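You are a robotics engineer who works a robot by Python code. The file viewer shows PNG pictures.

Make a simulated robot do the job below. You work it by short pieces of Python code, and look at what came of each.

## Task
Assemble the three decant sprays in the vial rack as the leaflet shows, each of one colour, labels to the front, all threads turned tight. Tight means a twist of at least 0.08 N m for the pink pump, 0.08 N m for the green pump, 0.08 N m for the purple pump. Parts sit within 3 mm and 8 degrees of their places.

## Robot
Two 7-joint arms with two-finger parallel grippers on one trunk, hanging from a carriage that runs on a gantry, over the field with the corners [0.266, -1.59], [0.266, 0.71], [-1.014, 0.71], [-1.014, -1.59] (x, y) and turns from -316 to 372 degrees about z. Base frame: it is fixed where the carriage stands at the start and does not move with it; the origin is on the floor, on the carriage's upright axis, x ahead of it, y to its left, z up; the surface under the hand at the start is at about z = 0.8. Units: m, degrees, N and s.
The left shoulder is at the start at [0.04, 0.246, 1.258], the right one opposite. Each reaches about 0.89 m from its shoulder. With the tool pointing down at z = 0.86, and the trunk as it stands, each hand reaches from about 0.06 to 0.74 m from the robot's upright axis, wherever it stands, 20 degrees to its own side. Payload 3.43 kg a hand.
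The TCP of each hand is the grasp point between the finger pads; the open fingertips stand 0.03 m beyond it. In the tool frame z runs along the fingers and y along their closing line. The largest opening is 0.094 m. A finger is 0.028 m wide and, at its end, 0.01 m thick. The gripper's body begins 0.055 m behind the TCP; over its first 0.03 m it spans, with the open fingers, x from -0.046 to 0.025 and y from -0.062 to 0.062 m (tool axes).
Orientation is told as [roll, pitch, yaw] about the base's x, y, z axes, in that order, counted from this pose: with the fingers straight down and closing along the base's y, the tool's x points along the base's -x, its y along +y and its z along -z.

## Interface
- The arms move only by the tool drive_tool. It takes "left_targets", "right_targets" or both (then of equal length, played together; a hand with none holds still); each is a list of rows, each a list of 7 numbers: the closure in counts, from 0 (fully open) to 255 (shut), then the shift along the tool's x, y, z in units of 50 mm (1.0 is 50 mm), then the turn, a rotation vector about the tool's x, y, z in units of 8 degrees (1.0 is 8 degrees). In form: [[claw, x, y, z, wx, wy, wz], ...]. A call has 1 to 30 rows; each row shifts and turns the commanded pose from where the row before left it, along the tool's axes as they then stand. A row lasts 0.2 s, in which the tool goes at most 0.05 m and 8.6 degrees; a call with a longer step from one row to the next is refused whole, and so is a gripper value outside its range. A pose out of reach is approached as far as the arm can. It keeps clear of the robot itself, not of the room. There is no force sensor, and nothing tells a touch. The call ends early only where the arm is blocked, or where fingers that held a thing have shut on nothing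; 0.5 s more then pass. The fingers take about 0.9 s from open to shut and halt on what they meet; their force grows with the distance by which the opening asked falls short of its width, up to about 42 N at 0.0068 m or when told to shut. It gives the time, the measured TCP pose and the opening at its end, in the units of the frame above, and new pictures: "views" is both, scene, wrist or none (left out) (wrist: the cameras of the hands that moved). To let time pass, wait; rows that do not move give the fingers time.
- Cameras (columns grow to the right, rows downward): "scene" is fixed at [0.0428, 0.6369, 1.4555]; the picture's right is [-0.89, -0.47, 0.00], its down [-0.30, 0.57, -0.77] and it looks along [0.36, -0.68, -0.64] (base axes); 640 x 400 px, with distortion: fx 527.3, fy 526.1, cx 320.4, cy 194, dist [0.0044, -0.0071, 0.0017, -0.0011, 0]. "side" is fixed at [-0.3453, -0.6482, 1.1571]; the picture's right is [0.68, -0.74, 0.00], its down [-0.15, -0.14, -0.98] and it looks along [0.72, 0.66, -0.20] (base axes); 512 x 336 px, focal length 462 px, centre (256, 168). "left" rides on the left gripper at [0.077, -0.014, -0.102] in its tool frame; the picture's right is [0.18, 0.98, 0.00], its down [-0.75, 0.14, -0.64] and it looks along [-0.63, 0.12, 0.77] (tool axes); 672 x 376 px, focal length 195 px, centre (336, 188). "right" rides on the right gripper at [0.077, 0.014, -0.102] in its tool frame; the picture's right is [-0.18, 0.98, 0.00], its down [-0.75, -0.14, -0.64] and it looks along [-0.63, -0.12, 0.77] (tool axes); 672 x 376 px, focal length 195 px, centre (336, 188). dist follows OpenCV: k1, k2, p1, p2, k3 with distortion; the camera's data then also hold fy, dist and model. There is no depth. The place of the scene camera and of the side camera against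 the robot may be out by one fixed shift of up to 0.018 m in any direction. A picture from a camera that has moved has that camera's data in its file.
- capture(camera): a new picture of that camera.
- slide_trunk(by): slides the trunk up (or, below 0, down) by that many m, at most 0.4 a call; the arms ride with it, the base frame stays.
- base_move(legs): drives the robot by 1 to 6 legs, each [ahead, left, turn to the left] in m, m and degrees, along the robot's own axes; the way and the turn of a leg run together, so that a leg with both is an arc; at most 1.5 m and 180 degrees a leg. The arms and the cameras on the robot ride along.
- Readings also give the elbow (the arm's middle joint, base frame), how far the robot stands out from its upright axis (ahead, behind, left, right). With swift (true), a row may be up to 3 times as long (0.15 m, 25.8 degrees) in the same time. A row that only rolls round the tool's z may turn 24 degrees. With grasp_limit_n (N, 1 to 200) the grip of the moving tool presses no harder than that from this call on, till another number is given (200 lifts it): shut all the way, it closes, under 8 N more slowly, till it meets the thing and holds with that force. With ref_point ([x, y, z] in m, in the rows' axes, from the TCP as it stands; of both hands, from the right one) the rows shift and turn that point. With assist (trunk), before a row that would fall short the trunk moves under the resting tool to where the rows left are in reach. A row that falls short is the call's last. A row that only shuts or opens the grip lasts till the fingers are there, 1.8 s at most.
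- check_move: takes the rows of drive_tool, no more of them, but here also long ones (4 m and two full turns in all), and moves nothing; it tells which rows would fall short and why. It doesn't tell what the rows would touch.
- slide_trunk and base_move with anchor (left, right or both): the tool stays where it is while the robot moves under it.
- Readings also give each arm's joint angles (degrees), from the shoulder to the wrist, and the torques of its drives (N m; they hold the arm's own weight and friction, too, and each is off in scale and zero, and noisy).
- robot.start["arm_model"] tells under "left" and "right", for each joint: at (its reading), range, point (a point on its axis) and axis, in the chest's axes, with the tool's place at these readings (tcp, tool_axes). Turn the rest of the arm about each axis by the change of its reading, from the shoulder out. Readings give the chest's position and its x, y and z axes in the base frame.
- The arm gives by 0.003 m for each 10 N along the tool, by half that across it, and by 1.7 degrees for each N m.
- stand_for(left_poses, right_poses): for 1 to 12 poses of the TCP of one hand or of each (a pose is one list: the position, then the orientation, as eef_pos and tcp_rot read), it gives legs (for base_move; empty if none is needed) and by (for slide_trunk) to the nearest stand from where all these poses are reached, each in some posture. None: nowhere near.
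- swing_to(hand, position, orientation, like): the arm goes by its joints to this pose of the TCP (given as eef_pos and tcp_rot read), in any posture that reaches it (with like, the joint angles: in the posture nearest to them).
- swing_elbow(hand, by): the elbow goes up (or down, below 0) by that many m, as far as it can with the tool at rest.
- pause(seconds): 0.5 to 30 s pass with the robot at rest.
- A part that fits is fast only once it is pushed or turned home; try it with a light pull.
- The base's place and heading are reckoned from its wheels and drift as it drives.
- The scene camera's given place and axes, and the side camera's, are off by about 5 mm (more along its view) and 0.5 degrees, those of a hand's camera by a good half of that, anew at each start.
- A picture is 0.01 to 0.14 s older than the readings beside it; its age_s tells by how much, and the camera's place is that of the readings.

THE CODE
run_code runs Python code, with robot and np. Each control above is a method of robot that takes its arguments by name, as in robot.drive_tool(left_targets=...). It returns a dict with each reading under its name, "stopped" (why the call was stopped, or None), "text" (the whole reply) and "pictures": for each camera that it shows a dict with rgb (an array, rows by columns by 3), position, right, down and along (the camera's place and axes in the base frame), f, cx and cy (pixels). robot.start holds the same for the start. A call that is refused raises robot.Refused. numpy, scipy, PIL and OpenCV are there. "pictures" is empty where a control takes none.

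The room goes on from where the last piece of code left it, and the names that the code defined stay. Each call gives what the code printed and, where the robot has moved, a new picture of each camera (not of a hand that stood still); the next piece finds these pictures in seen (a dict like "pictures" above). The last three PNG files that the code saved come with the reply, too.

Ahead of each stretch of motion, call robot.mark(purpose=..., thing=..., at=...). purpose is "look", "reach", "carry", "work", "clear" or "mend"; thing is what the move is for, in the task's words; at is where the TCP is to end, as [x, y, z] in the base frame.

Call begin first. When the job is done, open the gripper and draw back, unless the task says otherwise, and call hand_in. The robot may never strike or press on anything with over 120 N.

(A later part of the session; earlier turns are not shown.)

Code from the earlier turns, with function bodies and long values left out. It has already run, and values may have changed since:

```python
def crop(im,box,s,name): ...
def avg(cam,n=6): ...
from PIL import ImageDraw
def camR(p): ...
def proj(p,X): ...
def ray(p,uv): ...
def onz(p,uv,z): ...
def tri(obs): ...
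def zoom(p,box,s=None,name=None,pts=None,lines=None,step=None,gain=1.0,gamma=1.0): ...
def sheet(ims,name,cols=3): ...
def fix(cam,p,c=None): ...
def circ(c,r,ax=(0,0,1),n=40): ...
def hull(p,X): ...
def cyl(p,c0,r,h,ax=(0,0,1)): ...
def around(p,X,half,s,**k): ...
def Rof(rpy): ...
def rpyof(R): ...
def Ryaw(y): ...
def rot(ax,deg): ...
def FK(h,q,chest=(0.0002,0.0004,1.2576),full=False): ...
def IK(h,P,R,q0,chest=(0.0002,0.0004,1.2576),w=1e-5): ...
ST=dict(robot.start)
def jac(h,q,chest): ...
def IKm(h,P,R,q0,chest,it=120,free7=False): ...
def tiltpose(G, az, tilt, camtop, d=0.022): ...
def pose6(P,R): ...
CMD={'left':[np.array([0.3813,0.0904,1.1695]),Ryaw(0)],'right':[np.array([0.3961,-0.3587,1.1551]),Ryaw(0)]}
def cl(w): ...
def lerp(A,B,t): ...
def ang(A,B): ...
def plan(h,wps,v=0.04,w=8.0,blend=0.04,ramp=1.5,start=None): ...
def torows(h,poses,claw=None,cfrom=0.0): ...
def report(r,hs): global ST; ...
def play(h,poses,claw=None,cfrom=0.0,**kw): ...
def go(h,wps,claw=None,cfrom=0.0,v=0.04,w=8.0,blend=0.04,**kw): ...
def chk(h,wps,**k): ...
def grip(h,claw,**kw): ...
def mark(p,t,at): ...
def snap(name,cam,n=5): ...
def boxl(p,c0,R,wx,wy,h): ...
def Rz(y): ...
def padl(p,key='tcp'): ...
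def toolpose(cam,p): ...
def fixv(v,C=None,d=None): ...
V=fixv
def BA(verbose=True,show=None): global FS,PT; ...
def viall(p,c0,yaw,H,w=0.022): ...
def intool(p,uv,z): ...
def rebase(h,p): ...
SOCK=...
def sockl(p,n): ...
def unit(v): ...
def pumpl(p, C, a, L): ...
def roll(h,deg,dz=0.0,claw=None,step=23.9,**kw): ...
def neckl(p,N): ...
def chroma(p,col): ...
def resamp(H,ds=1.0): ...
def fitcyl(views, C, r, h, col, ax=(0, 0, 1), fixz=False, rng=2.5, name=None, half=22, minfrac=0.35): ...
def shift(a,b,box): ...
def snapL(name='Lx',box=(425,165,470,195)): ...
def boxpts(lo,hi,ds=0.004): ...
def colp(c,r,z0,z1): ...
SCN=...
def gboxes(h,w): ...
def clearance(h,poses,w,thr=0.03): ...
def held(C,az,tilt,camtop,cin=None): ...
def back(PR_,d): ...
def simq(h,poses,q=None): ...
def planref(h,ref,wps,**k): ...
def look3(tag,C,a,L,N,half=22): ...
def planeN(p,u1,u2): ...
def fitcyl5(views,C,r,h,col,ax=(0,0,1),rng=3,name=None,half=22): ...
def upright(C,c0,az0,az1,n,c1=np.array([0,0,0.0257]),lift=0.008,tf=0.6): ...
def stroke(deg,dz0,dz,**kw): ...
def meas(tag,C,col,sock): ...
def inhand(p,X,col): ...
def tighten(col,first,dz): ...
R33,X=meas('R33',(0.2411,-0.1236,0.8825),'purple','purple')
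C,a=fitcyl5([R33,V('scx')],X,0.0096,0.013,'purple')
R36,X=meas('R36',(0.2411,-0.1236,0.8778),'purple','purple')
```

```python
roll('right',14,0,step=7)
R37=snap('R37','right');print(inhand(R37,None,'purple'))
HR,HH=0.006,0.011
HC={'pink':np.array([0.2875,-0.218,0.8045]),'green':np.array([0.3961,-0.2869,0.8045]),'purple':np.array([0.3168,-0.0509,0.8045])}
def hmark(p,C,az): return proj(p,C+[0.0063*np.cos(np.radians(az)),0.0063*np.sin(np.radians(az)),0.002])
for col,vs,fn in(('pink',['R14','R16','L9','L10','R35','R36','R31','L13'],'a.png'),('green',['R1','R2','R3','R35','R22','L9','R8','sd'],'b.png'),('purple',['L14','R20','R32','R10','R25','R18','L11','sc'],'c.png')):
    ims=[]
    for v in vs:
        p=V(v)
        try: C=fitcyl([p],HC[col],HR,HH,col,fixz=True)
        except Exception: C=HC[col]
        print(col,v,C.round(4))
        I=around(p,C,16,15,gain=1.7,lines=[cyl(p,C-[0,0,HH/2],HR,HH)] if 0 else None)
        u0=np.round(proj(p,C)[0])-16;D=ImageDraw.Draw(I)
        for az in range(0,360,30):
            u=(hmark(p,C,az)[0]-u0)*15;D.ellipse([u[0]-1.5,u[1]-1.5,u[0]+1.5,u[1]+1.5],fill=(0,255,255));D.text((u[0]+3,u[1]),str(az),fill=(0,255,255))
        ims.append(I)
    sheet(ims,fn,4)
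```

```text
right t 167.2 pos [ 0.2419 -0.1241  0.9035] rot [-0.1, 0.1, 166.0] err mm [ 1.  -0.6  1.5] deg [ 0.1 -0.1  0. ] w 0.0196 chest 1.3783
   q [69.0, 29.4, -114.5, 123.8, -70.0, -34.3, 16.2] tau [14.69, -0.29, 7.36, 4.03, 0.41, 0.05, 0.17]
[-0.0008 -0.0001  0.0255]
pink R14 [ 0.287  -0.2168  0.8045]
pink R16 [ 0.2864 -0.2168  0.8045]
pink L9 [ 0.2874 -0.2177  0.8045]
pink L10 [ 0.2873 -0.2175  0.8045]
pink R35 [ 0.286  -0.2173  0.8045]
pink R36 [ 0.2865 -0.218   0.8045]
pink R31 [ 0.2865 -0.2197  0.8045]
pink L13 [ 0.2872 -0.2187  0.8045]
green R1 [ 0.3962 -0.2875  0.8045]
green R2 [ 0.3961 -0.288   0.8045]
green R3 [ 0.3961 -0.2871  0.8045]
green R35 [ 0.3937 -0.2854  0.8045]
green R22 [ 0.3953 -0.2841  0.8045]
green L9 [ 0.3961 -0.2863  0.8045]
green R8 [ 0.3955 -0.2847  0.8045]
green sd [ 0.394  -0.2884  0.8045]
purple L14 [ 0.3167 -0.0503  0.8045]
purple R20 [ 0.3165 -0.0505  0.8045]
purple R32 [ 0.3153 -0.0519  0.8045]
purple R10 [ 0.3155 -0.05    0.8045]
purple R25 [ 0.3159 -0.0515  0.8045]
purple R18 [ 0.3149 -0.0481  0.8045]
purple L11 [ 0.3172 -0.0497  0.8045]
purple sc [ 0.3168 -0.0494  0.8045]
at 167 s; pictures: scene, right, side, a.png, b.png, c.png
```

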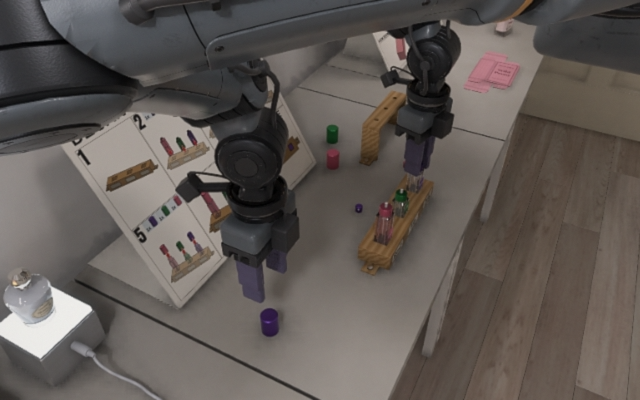

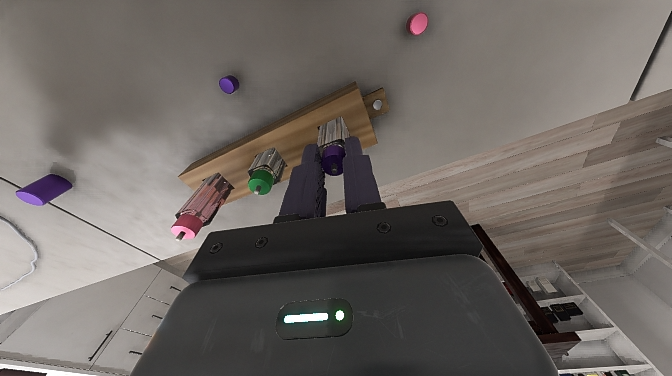

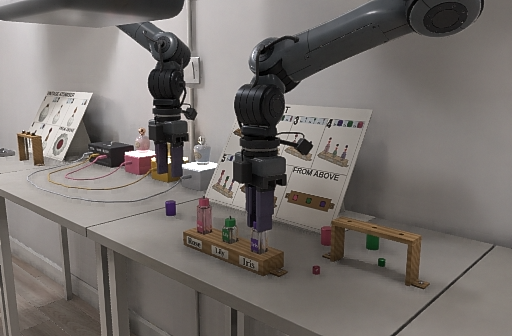

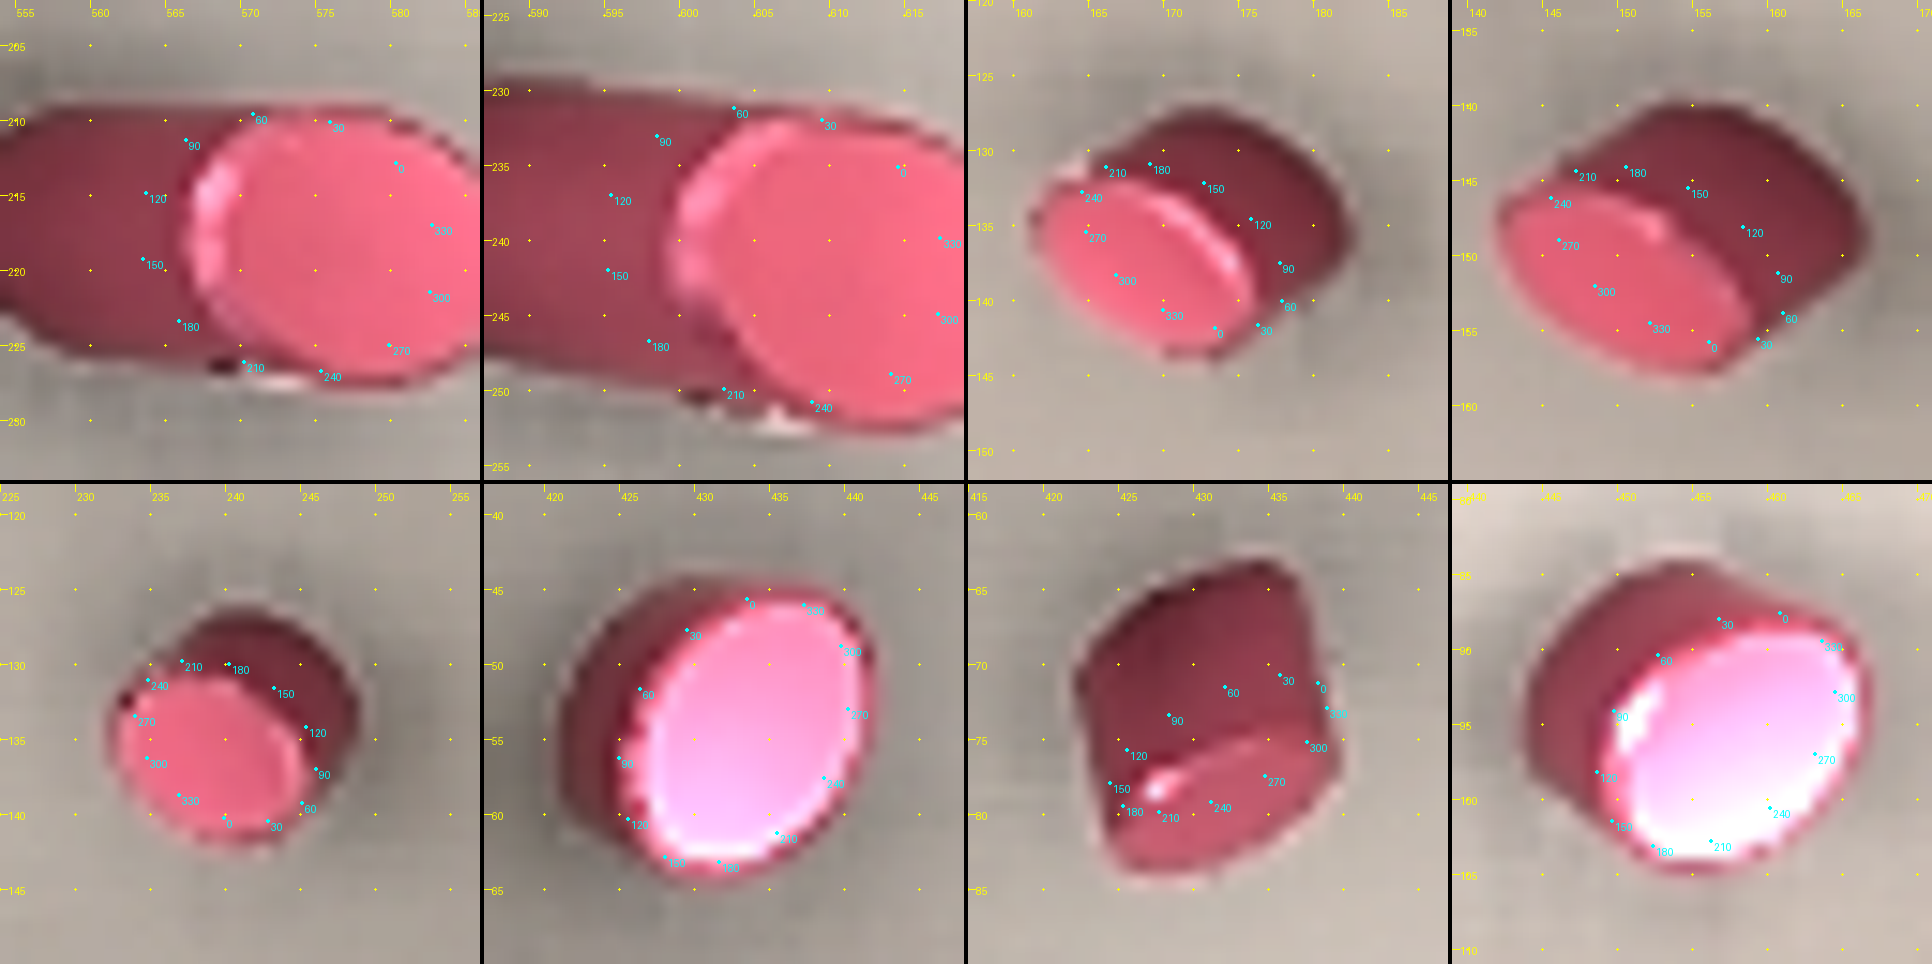

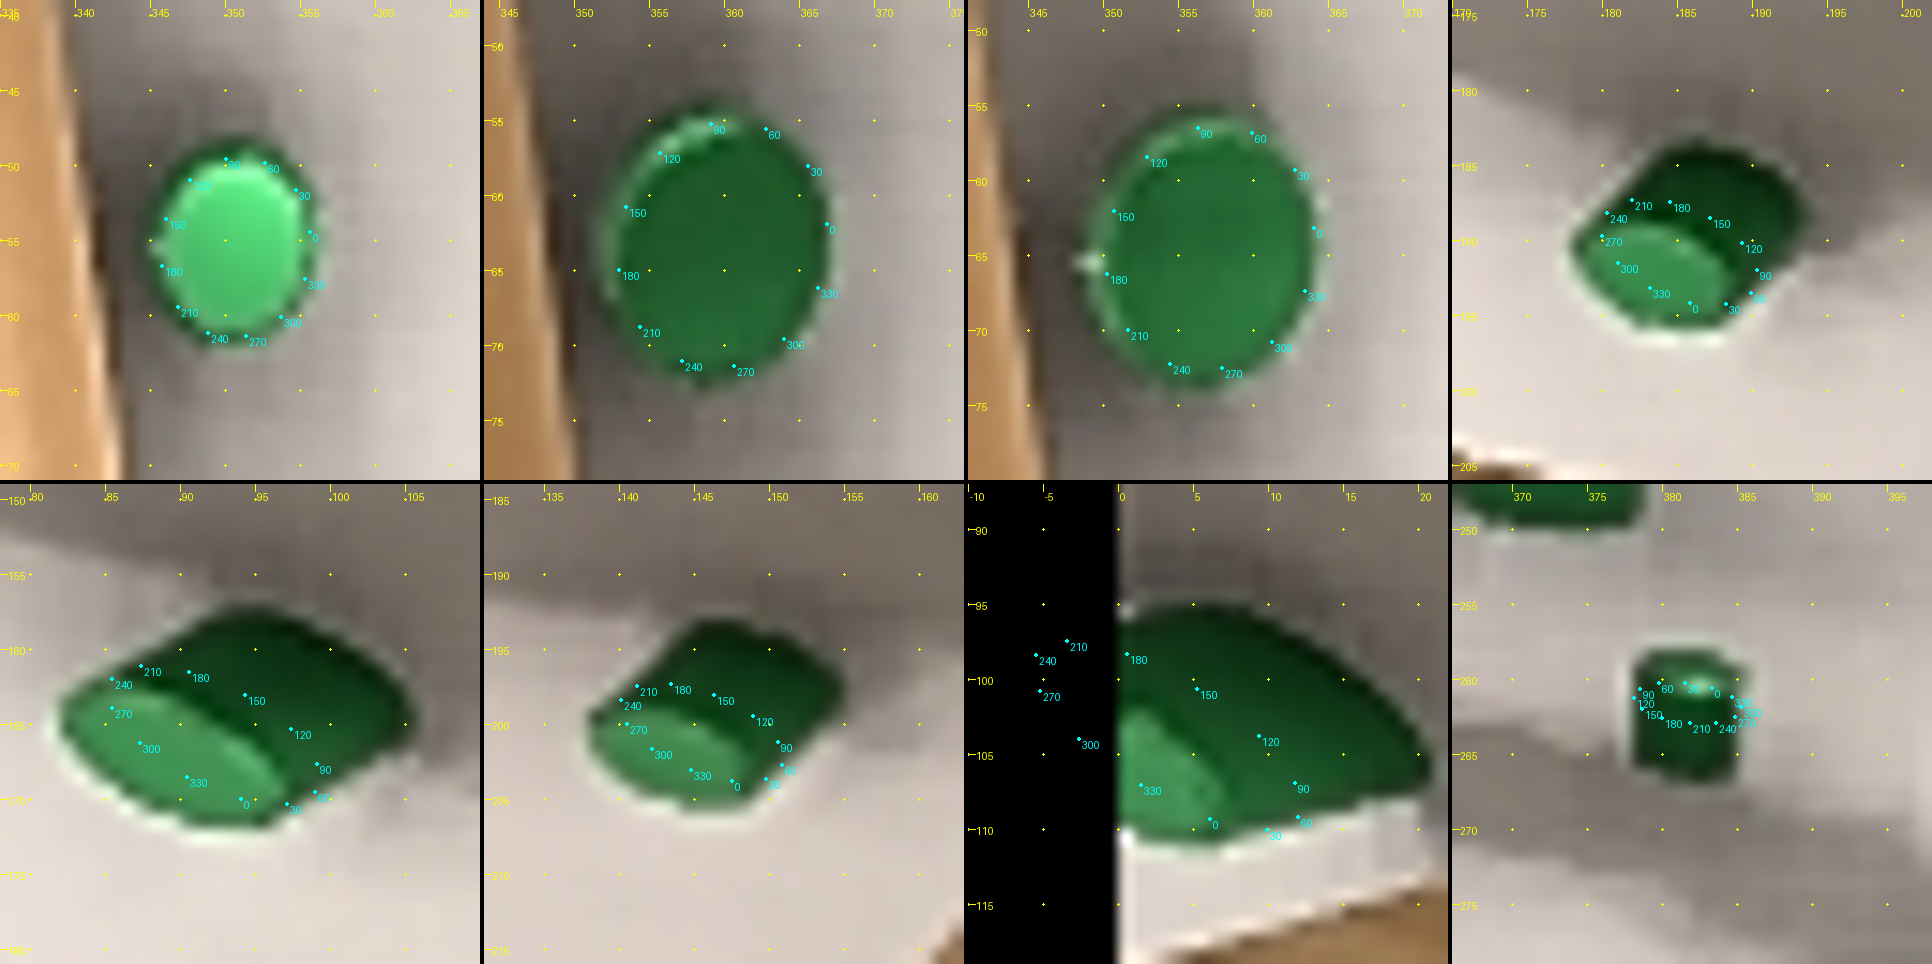

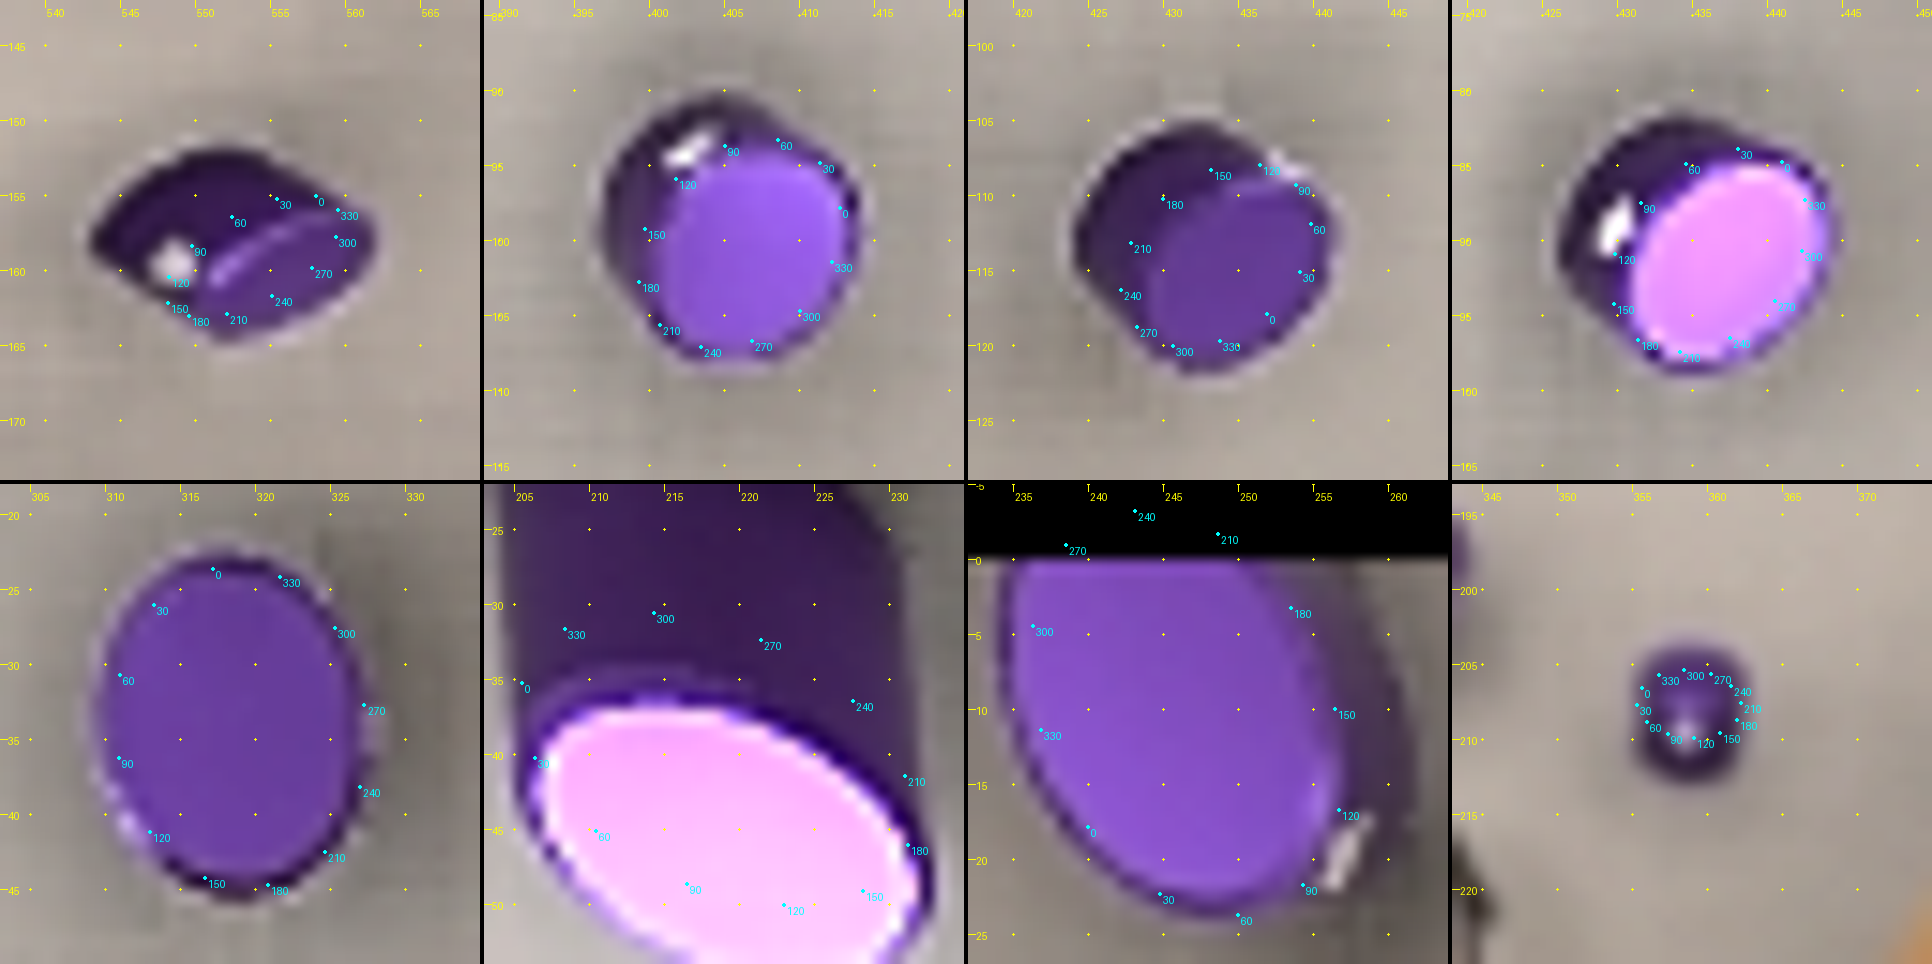

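```python
SCN['purplev']=np.r_[colp(SOCK['purple'],0.0115,0.828,0.8703),colp(SOCK['purple'],0.008,0.87,0.892)]
CMD['right'][0]=np.array([0.2418,-0.1237,0.9025])
G=np.array([0.2868,-0.2177,0.8317])
wp=[(CMD['right'][0]+[0,0,0.04],CMD['right'][1]),((0.2868,-0.2177,0.93),Ryaw(92)),(G+[0,0,0.016],Ryaw(83.5))]
ps=plan('right',wp,v=0.025,ramp=2.5,blend=0.02);clearance('right',ps+[(G,Ryaw(83.5))],0.03)
mark('clear','purple pump',wp[0][0])
grip('right',cl(0.030))
mark('reach','pink spray head',G)
play('right',ps)
def headlook(tag,col,C,name='a.png'):
    p=snap(tag,'right',8);C=fitcyl([p],C,HR,HH,col,fixz=True,rng=4);P,R=p['tcp'];print('tcp',P,'head',C,'in tool',R.T@(C-P))
    ims=[around(p,C,18,22,gain=1.7,lines=l) for l in(None,[cyl(p,C-[0,0,HH/2],HR,HH)])]
    u0=np.round(proj(p,C)[0])-18;D=ImageDraw.Draw(ims[1])
    for az in range(0,360,15):
        if np.array([np.cos(np.radians(az)),np.sin(np.radians(az))])@(p['position']-C)[:2]<0: continue
        u=(hmark(p,C-[0,0,0.0007],az)[0]-u0)*22;D.ellipse([u[0]-1.5,u[1]-1.5,u[0]+1.5,u[1]+1.5],fill=(0,255,255));D.text((u[0]+3,u[1]),str(az),fill=(0,255,255))
    sheet(ims,name,2);return p,C
R38,C=headlook('R38','pink',HC['pink'])
```

```text
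17 rows; clearance mm {'table': (2.7, 'tip+', 16), 'stand': (8.2, 'body', 16), 'purplev': (4.8, 'tip+', 0), 'pinkhead': (7.8, 'tip-', 16)}
right t 168.0 pos [ 0.2419 -0.1239  0.9035] rot [-0.1, 0.1, 166.0] err mm [ 0.1 -0.2  1. ] deg [ 0.1 -0.1  0. ] w 0.0297 chest 1.3783
   q [69.0, 29.4, -114.5, 123.8, -70.0, -34.3, 16.2] tau [14.85, 1.18, 6.7, 4.07, -0.04, -0.09, 0.06]
right t 171.6 pos [ 0.2874 -0.2173  0.8484] rot [0.0, 0.1, 83.5] err mm [0.6 0.4 0.7] deg [-0.1  0.  -0. ] w 0.0297 chest 1.3785
   q [63.4, 46.6, -113.0, 113.7, -56.1, -32.8, 67.3] tau [13.66, 3.22, 6.47, 4.25, 0.02, -0.15, 0.12]
tcp [ 0.2859 -0.2177  0.8487] head [ 0.2864 -0.2172  0.8045] in tool [-0.0007 -0.0005  0.0442]
at 172 s; pictures: scene, right, side, a.png
```

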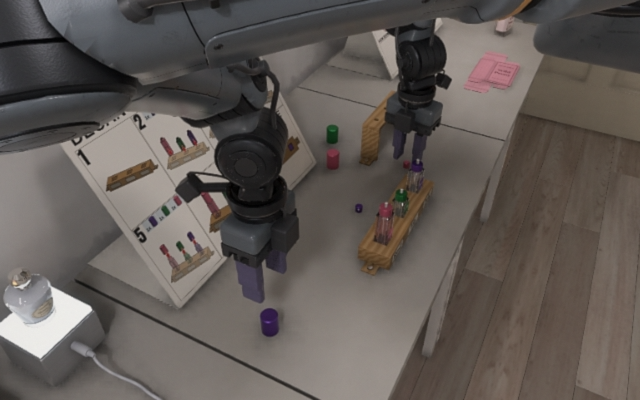

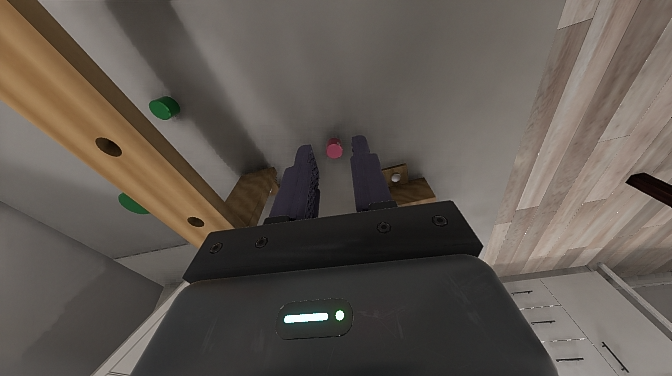

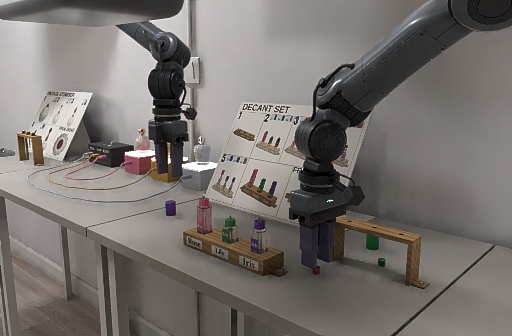

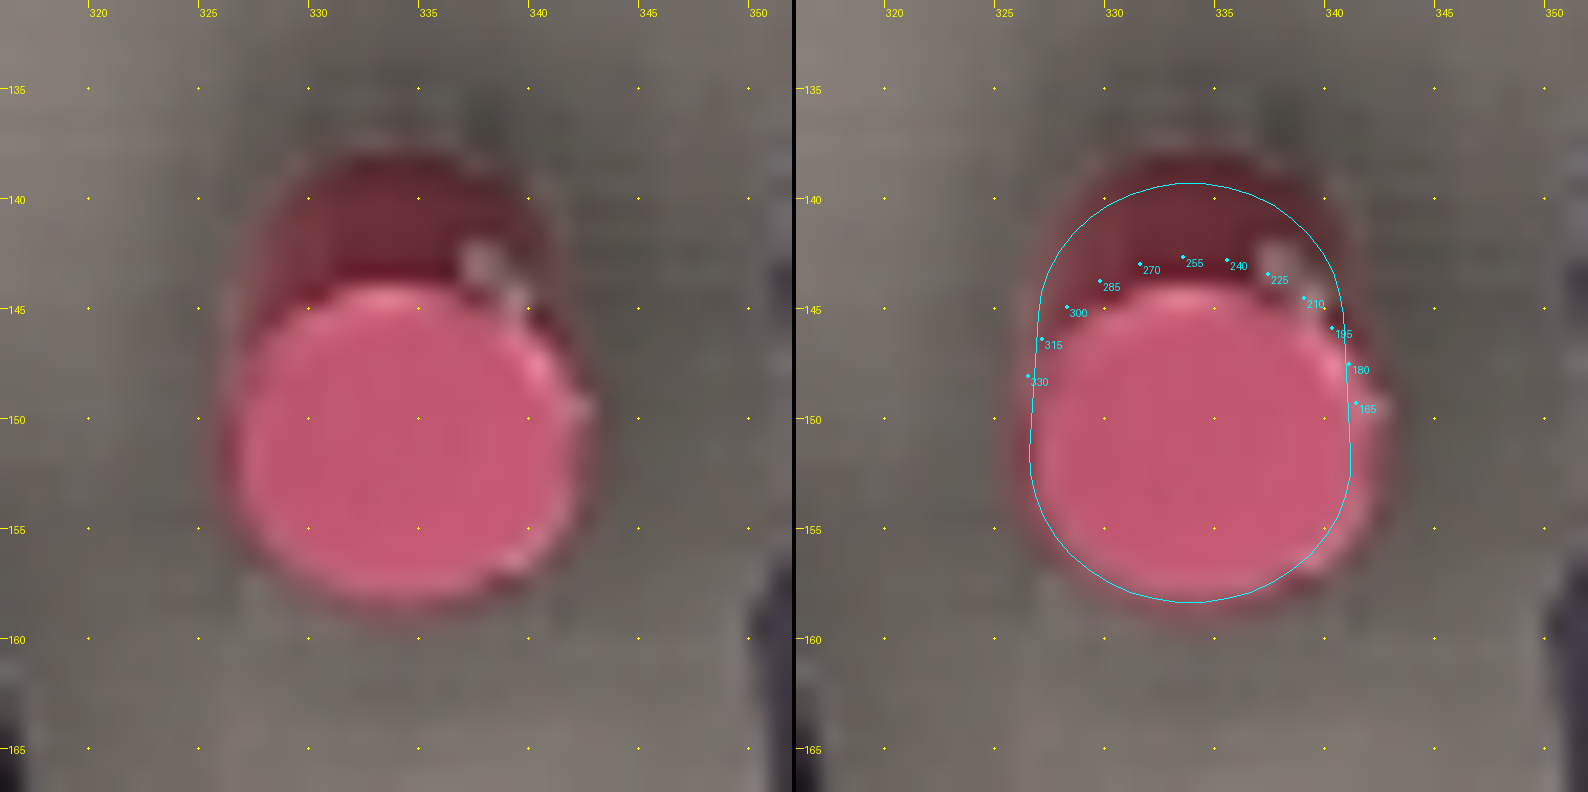

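```python
HR,HH=0.0065,0.012
def hmark(p,C,az): return proj(p,C+[0.0067*np.cos(np.radians(az)),0.0067*np.sin(np.radians(az)),0.002])
for k in HC: HC[k][2]=0.805
C=fitcyl([R38],HC['pink'],HR,HH,'pink',fixz=True);print(C)
rebase('right',R38)
go('right',[((*C[:2],0.8320),Ryaw(83.5))],v=0.007)
grip('right',255,grasp_limit_n=30)
R39,C=headlook('R39','pink',C)
p=R39;Cg=fitcyl([p],HC['green'],HR,HH,'green',fixz=True);print(Cg)
I=around(p,Cg,22,18,gain=1.8);u0=np.round(proj(p,Cg)[0])-22;D=ImageDraw.Draw(I)
for az in range(0,360,30):
    u=(hmark(p,Cg,az)[0]-u0)*18;D.ellipse([u[0]-1.5,u[1]-1.5,u[0]+1.5,u[1]+1.5],fill=(0,255,255));D.text((u[0]+3,u[1]),str(az),fill=(0,255,255))
I.save('b.png')
Lx=snapL();sdx=snap('sdx','side');scx=snap('scx','scene')
COL={}
for n,z in(('pink',0.891),('green',0.8644),('purple',0.878)):
    COL[n]=fitcyl([Lx,sdx,scx],(0.2408,SOCK[n][1],z),0.0096,0.013,n);print(n,COL[n])
```

```text
[ 0.2858 -0.2179  0.805 ]
right t 172.7 pos [ 0.2884 -0.2169  0.8303] rot [0.0, 0.0, 83.6] err mm [ 2.6  1.  -1.7] deg [0.  0.  0.1] w 0.0297 chest 1.3785
   q [61.5, 45.5, -113.3, 110.8, -53.4, -33.2, 64.9] tau [13.78, 3.59, 6.22, 3.85, 0.04, -0.04, -0.01]
right t 173.9 pos [ 0.2858 -0.2175  0.831 ] rot [0.0, 0.0, 83.6] err mm [-0.   0.4 -1. ] deg [0.  0.  0.1] w 0.0127 chest 1.3785
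   q [61.4, 45.6, -113.3, 110.9, -53.4, -33.2, 64.8] tau [13.91, 3.57, 6.32, 3.93, 0.02, -0.08, 0.01]
tcp [ 0.285  -0.2176  0.8312] head [ 0.2847 -0.2184  0.805 ] in tool [0.0009 0.0001 0.0262]
[ 0.3937 -0.2865  0.805 ]
left shift [-0.26  0.41]
pink [0.2411 0.0257 0.8907]
green [ 0.2412 -0.0491  0.8651]
purple [ 0.2411 -0.1238  0.8781]
at 174 s; pictures: scene, right, side, a.png, b.png
```

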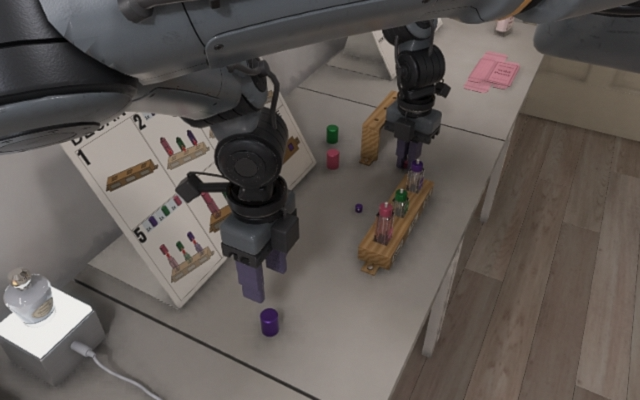

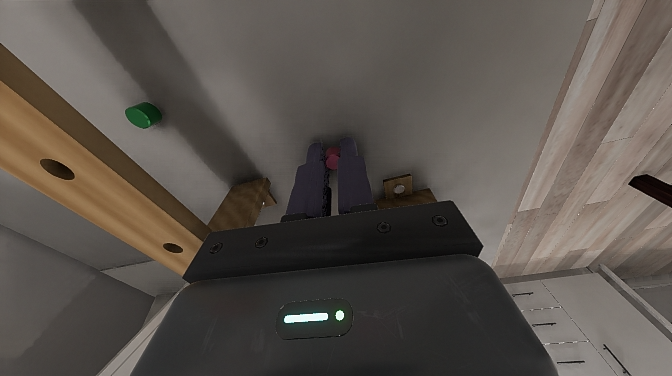

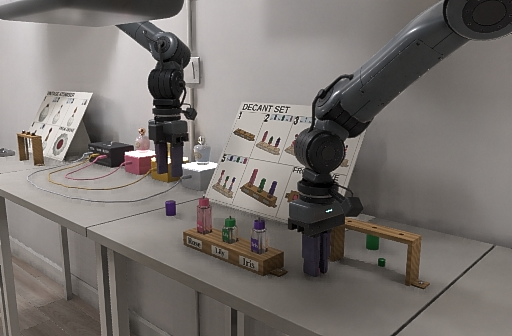

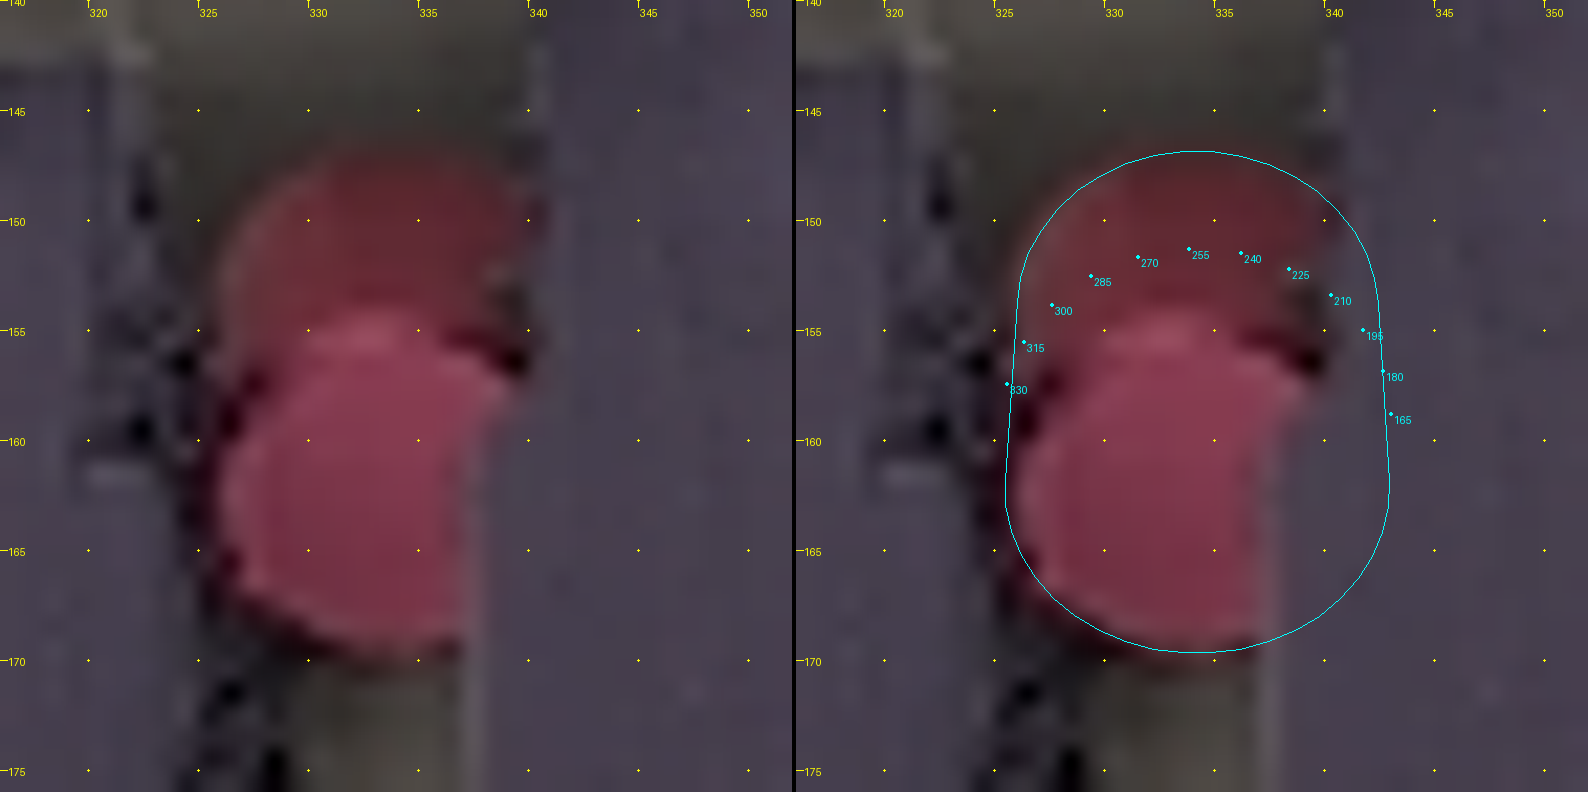

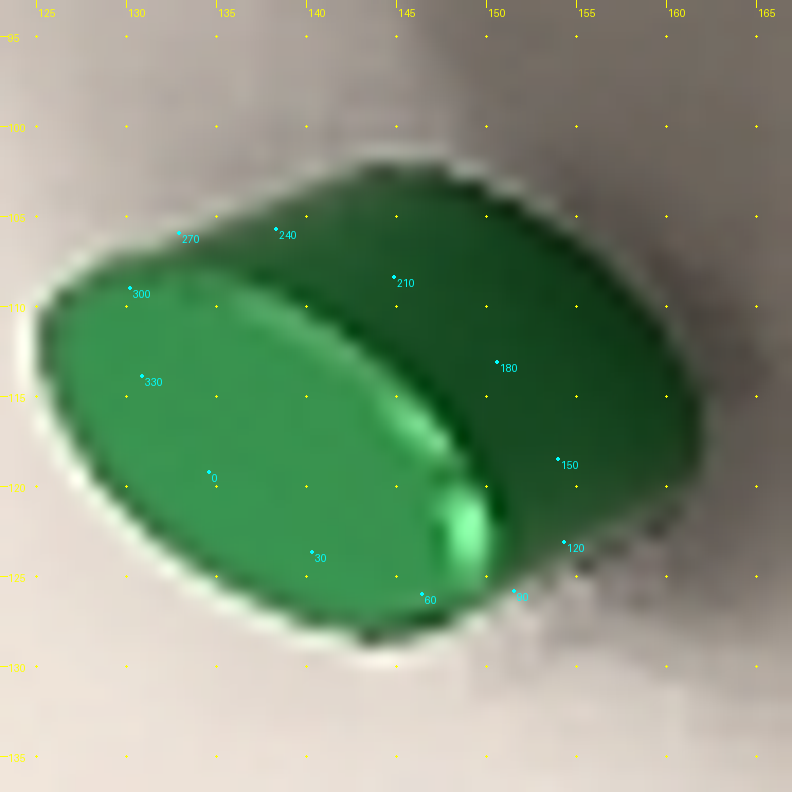

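```python
rebase('right',R39);hin=np.array([0.0007,0,0.0262])
RP=Ryaw(45);T=COL['pink']+[0,0,0.0135+0.008+0.006]-RP@hin
wp=[(CMD['right'][0]+[0,0,0.115],CMD['right'][1]),(T+[0,0,0.025],RP),(T,RP)]
ps=plan('right',wp,v=0.035,ramp=3.5,blend=0.03);clearance('right',ps,0.013)
mark('carry','pink spray head',T-[0,0,0.014])
play('right',ps)
def mate(tag,col,hin,r,h,Cc=None,half=26):
    p=snap(tag,'right',8);l=snapL();s=snap('sdx','side');c=snap('scx','scene');P,R=p['tcp']
    Cc=COL[col] if Cc is None else Cc
    H=P+R@hin;Cw=fitcyl([p],Cc,0.0096,0.013,col,fixz=True)
    print('tcp',P,'held',H,'collar (hand cam)',Cw,'diff mm',((Cw-H)*1000).round(1),'in tool',(R.T@(Cw-H)*1000).round(1))
    ims=[]
    for k in (0,1):
        for q in (p,l,s,c):
            ims.append(around(q,(H+Cc)/2,half,int(490/2/half),gain=1.5,lines=([cyl(q,H-[0,0,h/2],r,h)]+pumpl(q,Cw if q is p else Cc,(0,0,-1),0.05)[:2]) if k else None))
    sheet(ims,'a.png',4);return p,l,s,c,Cw-H
R40,Lx,sdx,scx,d=mate('R40','pink',hin,HR,HH)
```

```text
14 rows; clearance mm {'table': (10.2, 'tip+', 0), 'stand': (15.7, 'body', 0), 'pinkv': (9.4, 'tip+', 13), 'pinkhead': (0.0, 'tip-', 0)}
right t 177.2 pos [0.2432 0.026  0.9449] rot [0.1, -0.3, 45.2] err mm [ 1.6 -0.2  0.5] deg [ 0.3 -0.1  0.2] w 0.0127 chest 1.378
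   q [79.4, -0.9, -114.2, 113.0, -71.5, -19.2, 157.8] tau [15.59, -1.56, 8.27, 1.9, -0.15, -0.13, 0.1]
left shift [-0.35  0.39]
tcp [0.2415 0.0266 0.945 ] held [0.241  0.0262 0.9188] collar (hand cam) [0.2394 0.0262 0.8907] diff mm [ -1.6  -0.  -28. ] in tool [ 1.3  1.1 28. ]
at 177 s; pictures: scene, right, side, a.png
```

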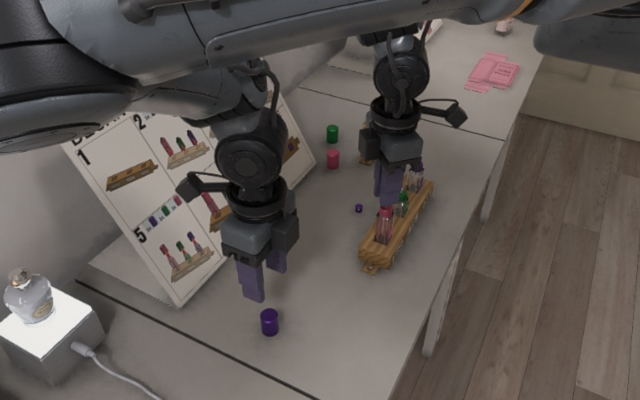

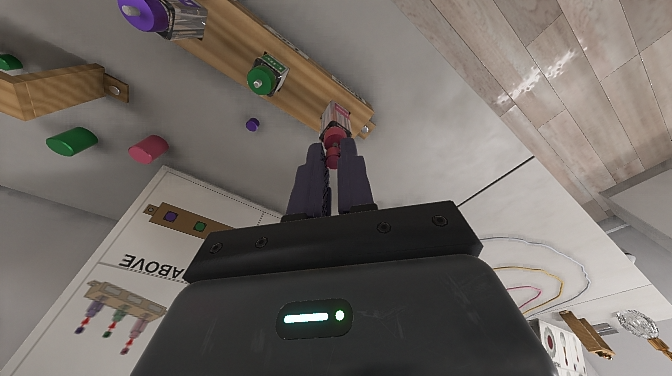

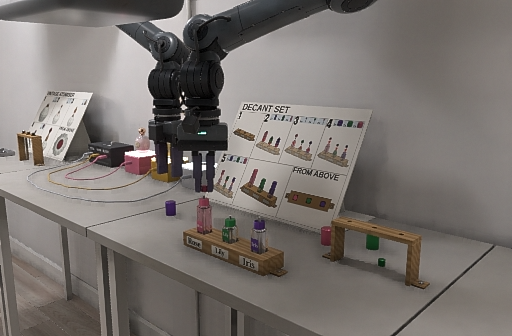

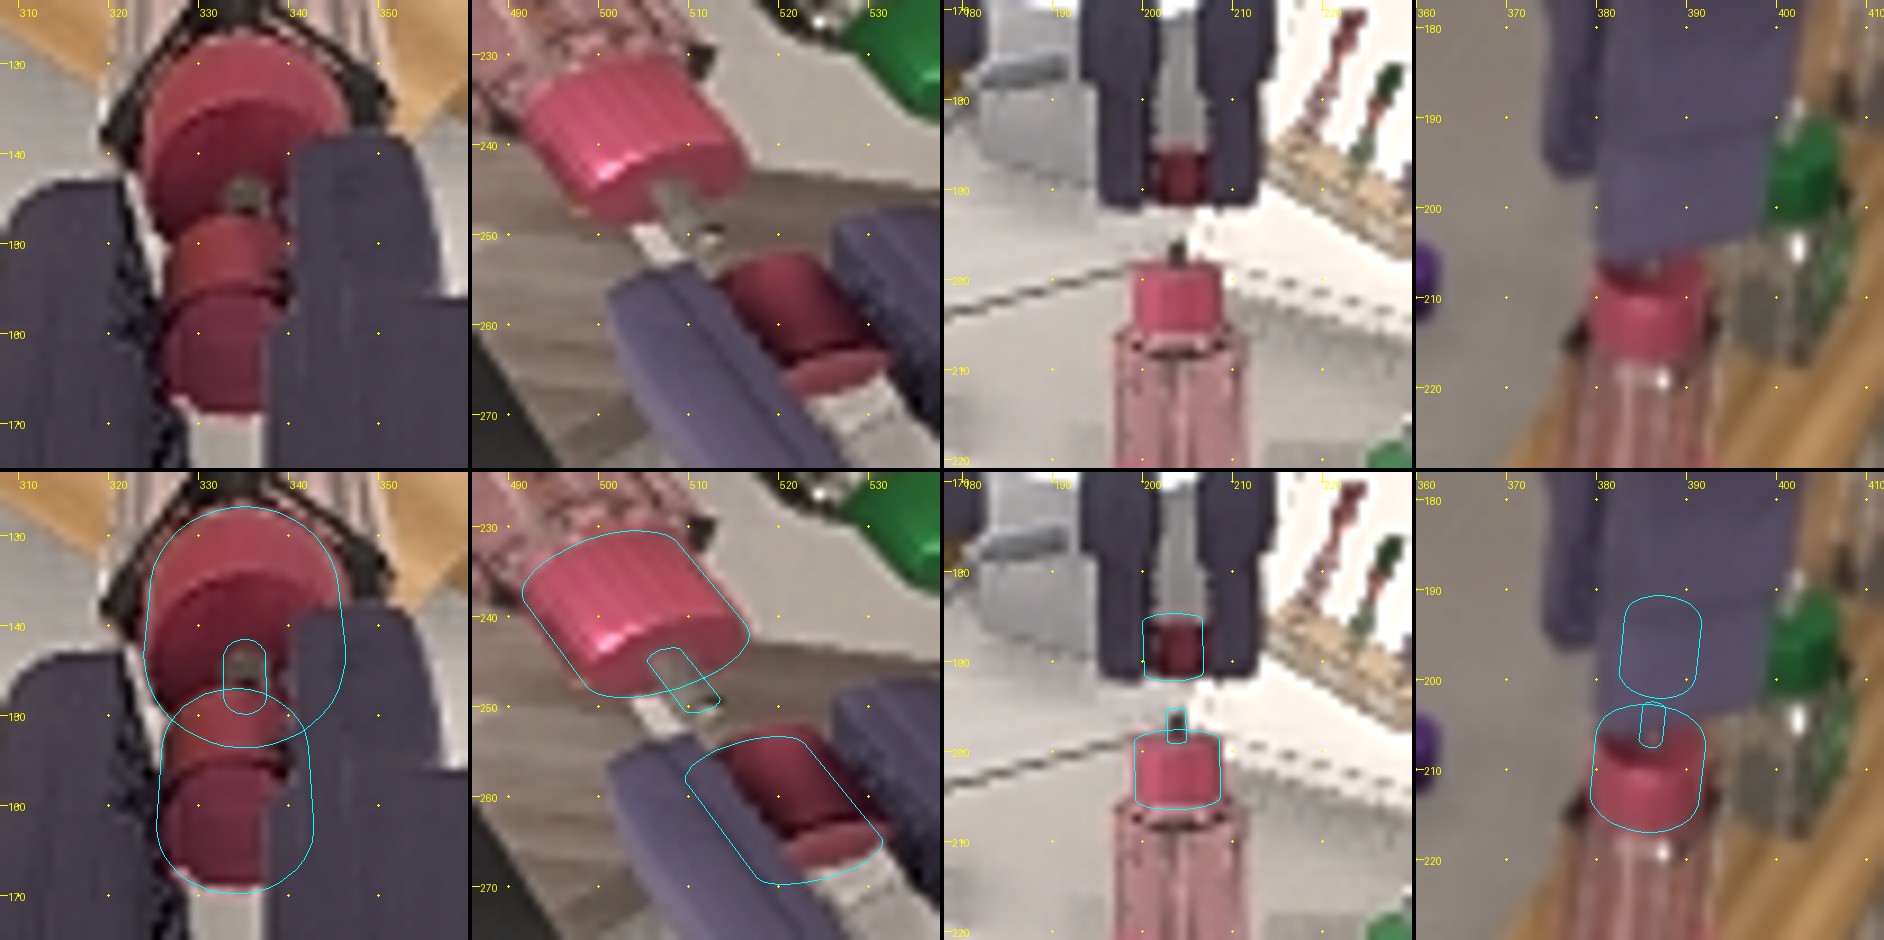

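```python
import inspect
P,R=CMD['right']
go('right',[(P+[-0.0015,0.0001,-0.0072],R)],255,v=0.006)
p,l,s,c,d=mate('ph3','pink',hin,HR,HH)
```

```text
right t 178.0 pos [0.241  0.0265 0.9384] rot [0.2, -0.3, 45.0] err mm [0.9 0.2 1.2] deg [ 0.4 -0.1  0. ] w 0.0127 chest 1.378
   q [78.6, -1.0, -114.9, 112.2, -71.0, -20.0, 157.2] tau [15.61, -1.83, 8.31, 1.89, 0.08, -0.03, -0.01]
left shift [-0.31  0.46]
tcp [0.2397 0.0263 0.9377] held [0.2392 0.026  0.9115] collar (hand cam) [0.239  0.0257 0.8907] diff mm [ -0.2  -0.3 -20.7] in tool [ 0.5 -0.1 20.7]
at 178 s; pictures: scene, right, side, a.png
```

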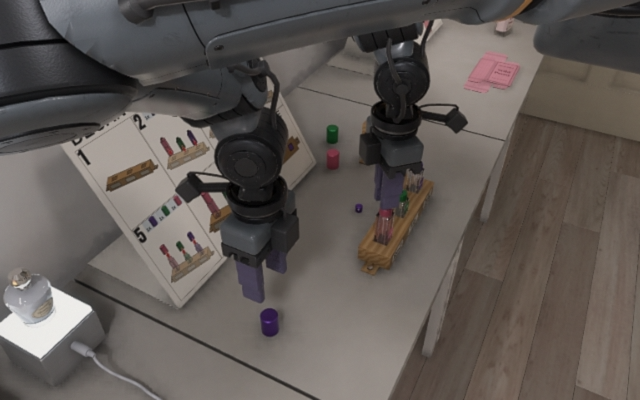

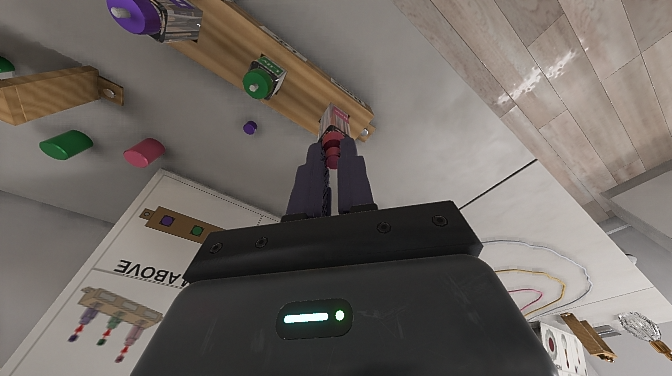

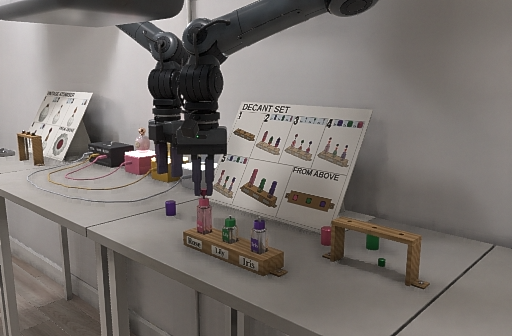

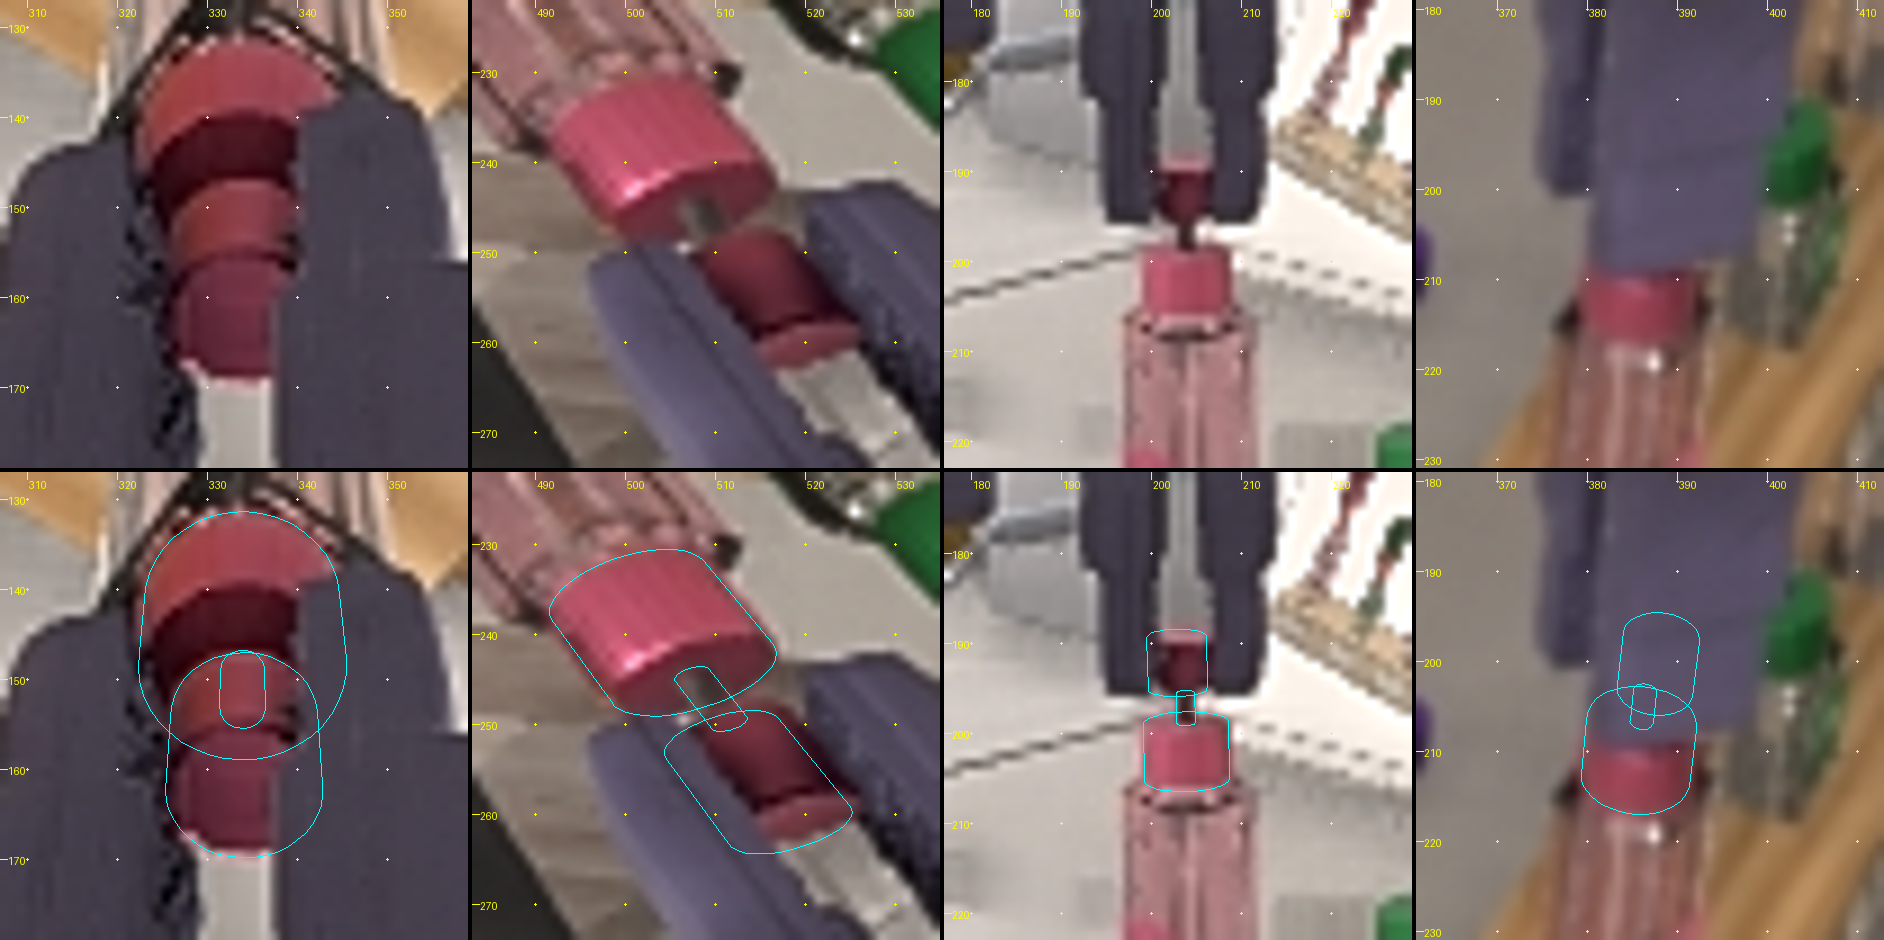

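```python
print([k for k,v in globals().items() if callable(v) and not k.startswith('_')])
tau0=np.array(ST['right_joint torques'])
P,R=CMD['right']
mark('work','pink spray head',P+[0,0,-0.008])
go('right',[(P+[0,-0.0001,-0.008],R)],255,v=0.002)
p,l,s,c,d=mate('ph4','pink',hin,HR,HH)
print(CMD['right'][0],tau0,ST['right_joint torques'])
```

```text
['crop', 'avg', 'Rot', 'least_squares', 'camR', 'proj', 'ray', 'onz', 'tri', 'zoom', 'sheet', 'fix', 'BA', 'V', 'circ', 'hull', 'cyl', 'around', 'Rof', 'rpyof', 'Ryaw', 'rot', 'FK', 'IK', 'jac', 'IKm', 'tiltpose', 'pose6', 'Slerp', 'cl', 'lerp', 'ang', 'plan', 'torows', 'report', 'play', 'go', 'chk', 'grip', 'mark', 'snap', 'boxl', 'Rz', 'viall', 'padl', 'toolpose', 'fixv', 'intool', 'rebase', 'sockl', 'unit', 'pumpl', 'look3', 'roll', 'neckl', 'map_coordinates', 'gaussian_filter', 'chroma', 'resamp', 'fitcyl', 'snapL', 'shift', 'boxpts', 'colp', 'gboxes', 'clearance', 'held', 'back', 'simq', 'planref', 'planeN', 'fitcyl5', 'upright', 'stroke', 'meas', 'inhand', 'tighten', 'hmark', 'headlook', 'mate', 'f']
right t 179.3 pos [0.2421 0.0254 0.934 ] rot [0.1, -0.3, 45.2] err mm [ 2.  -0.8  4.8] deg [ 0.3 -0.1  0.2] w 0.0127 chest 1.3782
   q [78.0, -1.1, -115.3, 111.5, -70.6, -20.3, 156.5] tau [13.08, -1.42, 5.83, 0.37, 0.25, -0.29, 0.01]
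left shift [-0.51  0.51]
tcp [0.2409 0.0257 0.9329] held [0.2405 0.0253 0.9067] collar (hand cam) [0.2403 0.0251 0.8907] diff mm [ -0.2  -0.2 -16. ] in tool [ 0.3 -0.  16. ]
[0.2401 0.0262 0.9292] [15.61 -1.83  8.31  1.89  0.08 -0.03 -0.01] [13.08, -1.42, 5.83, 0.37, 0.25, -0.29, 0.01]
at 179 s; pictures: scene, right, side, a.png
```

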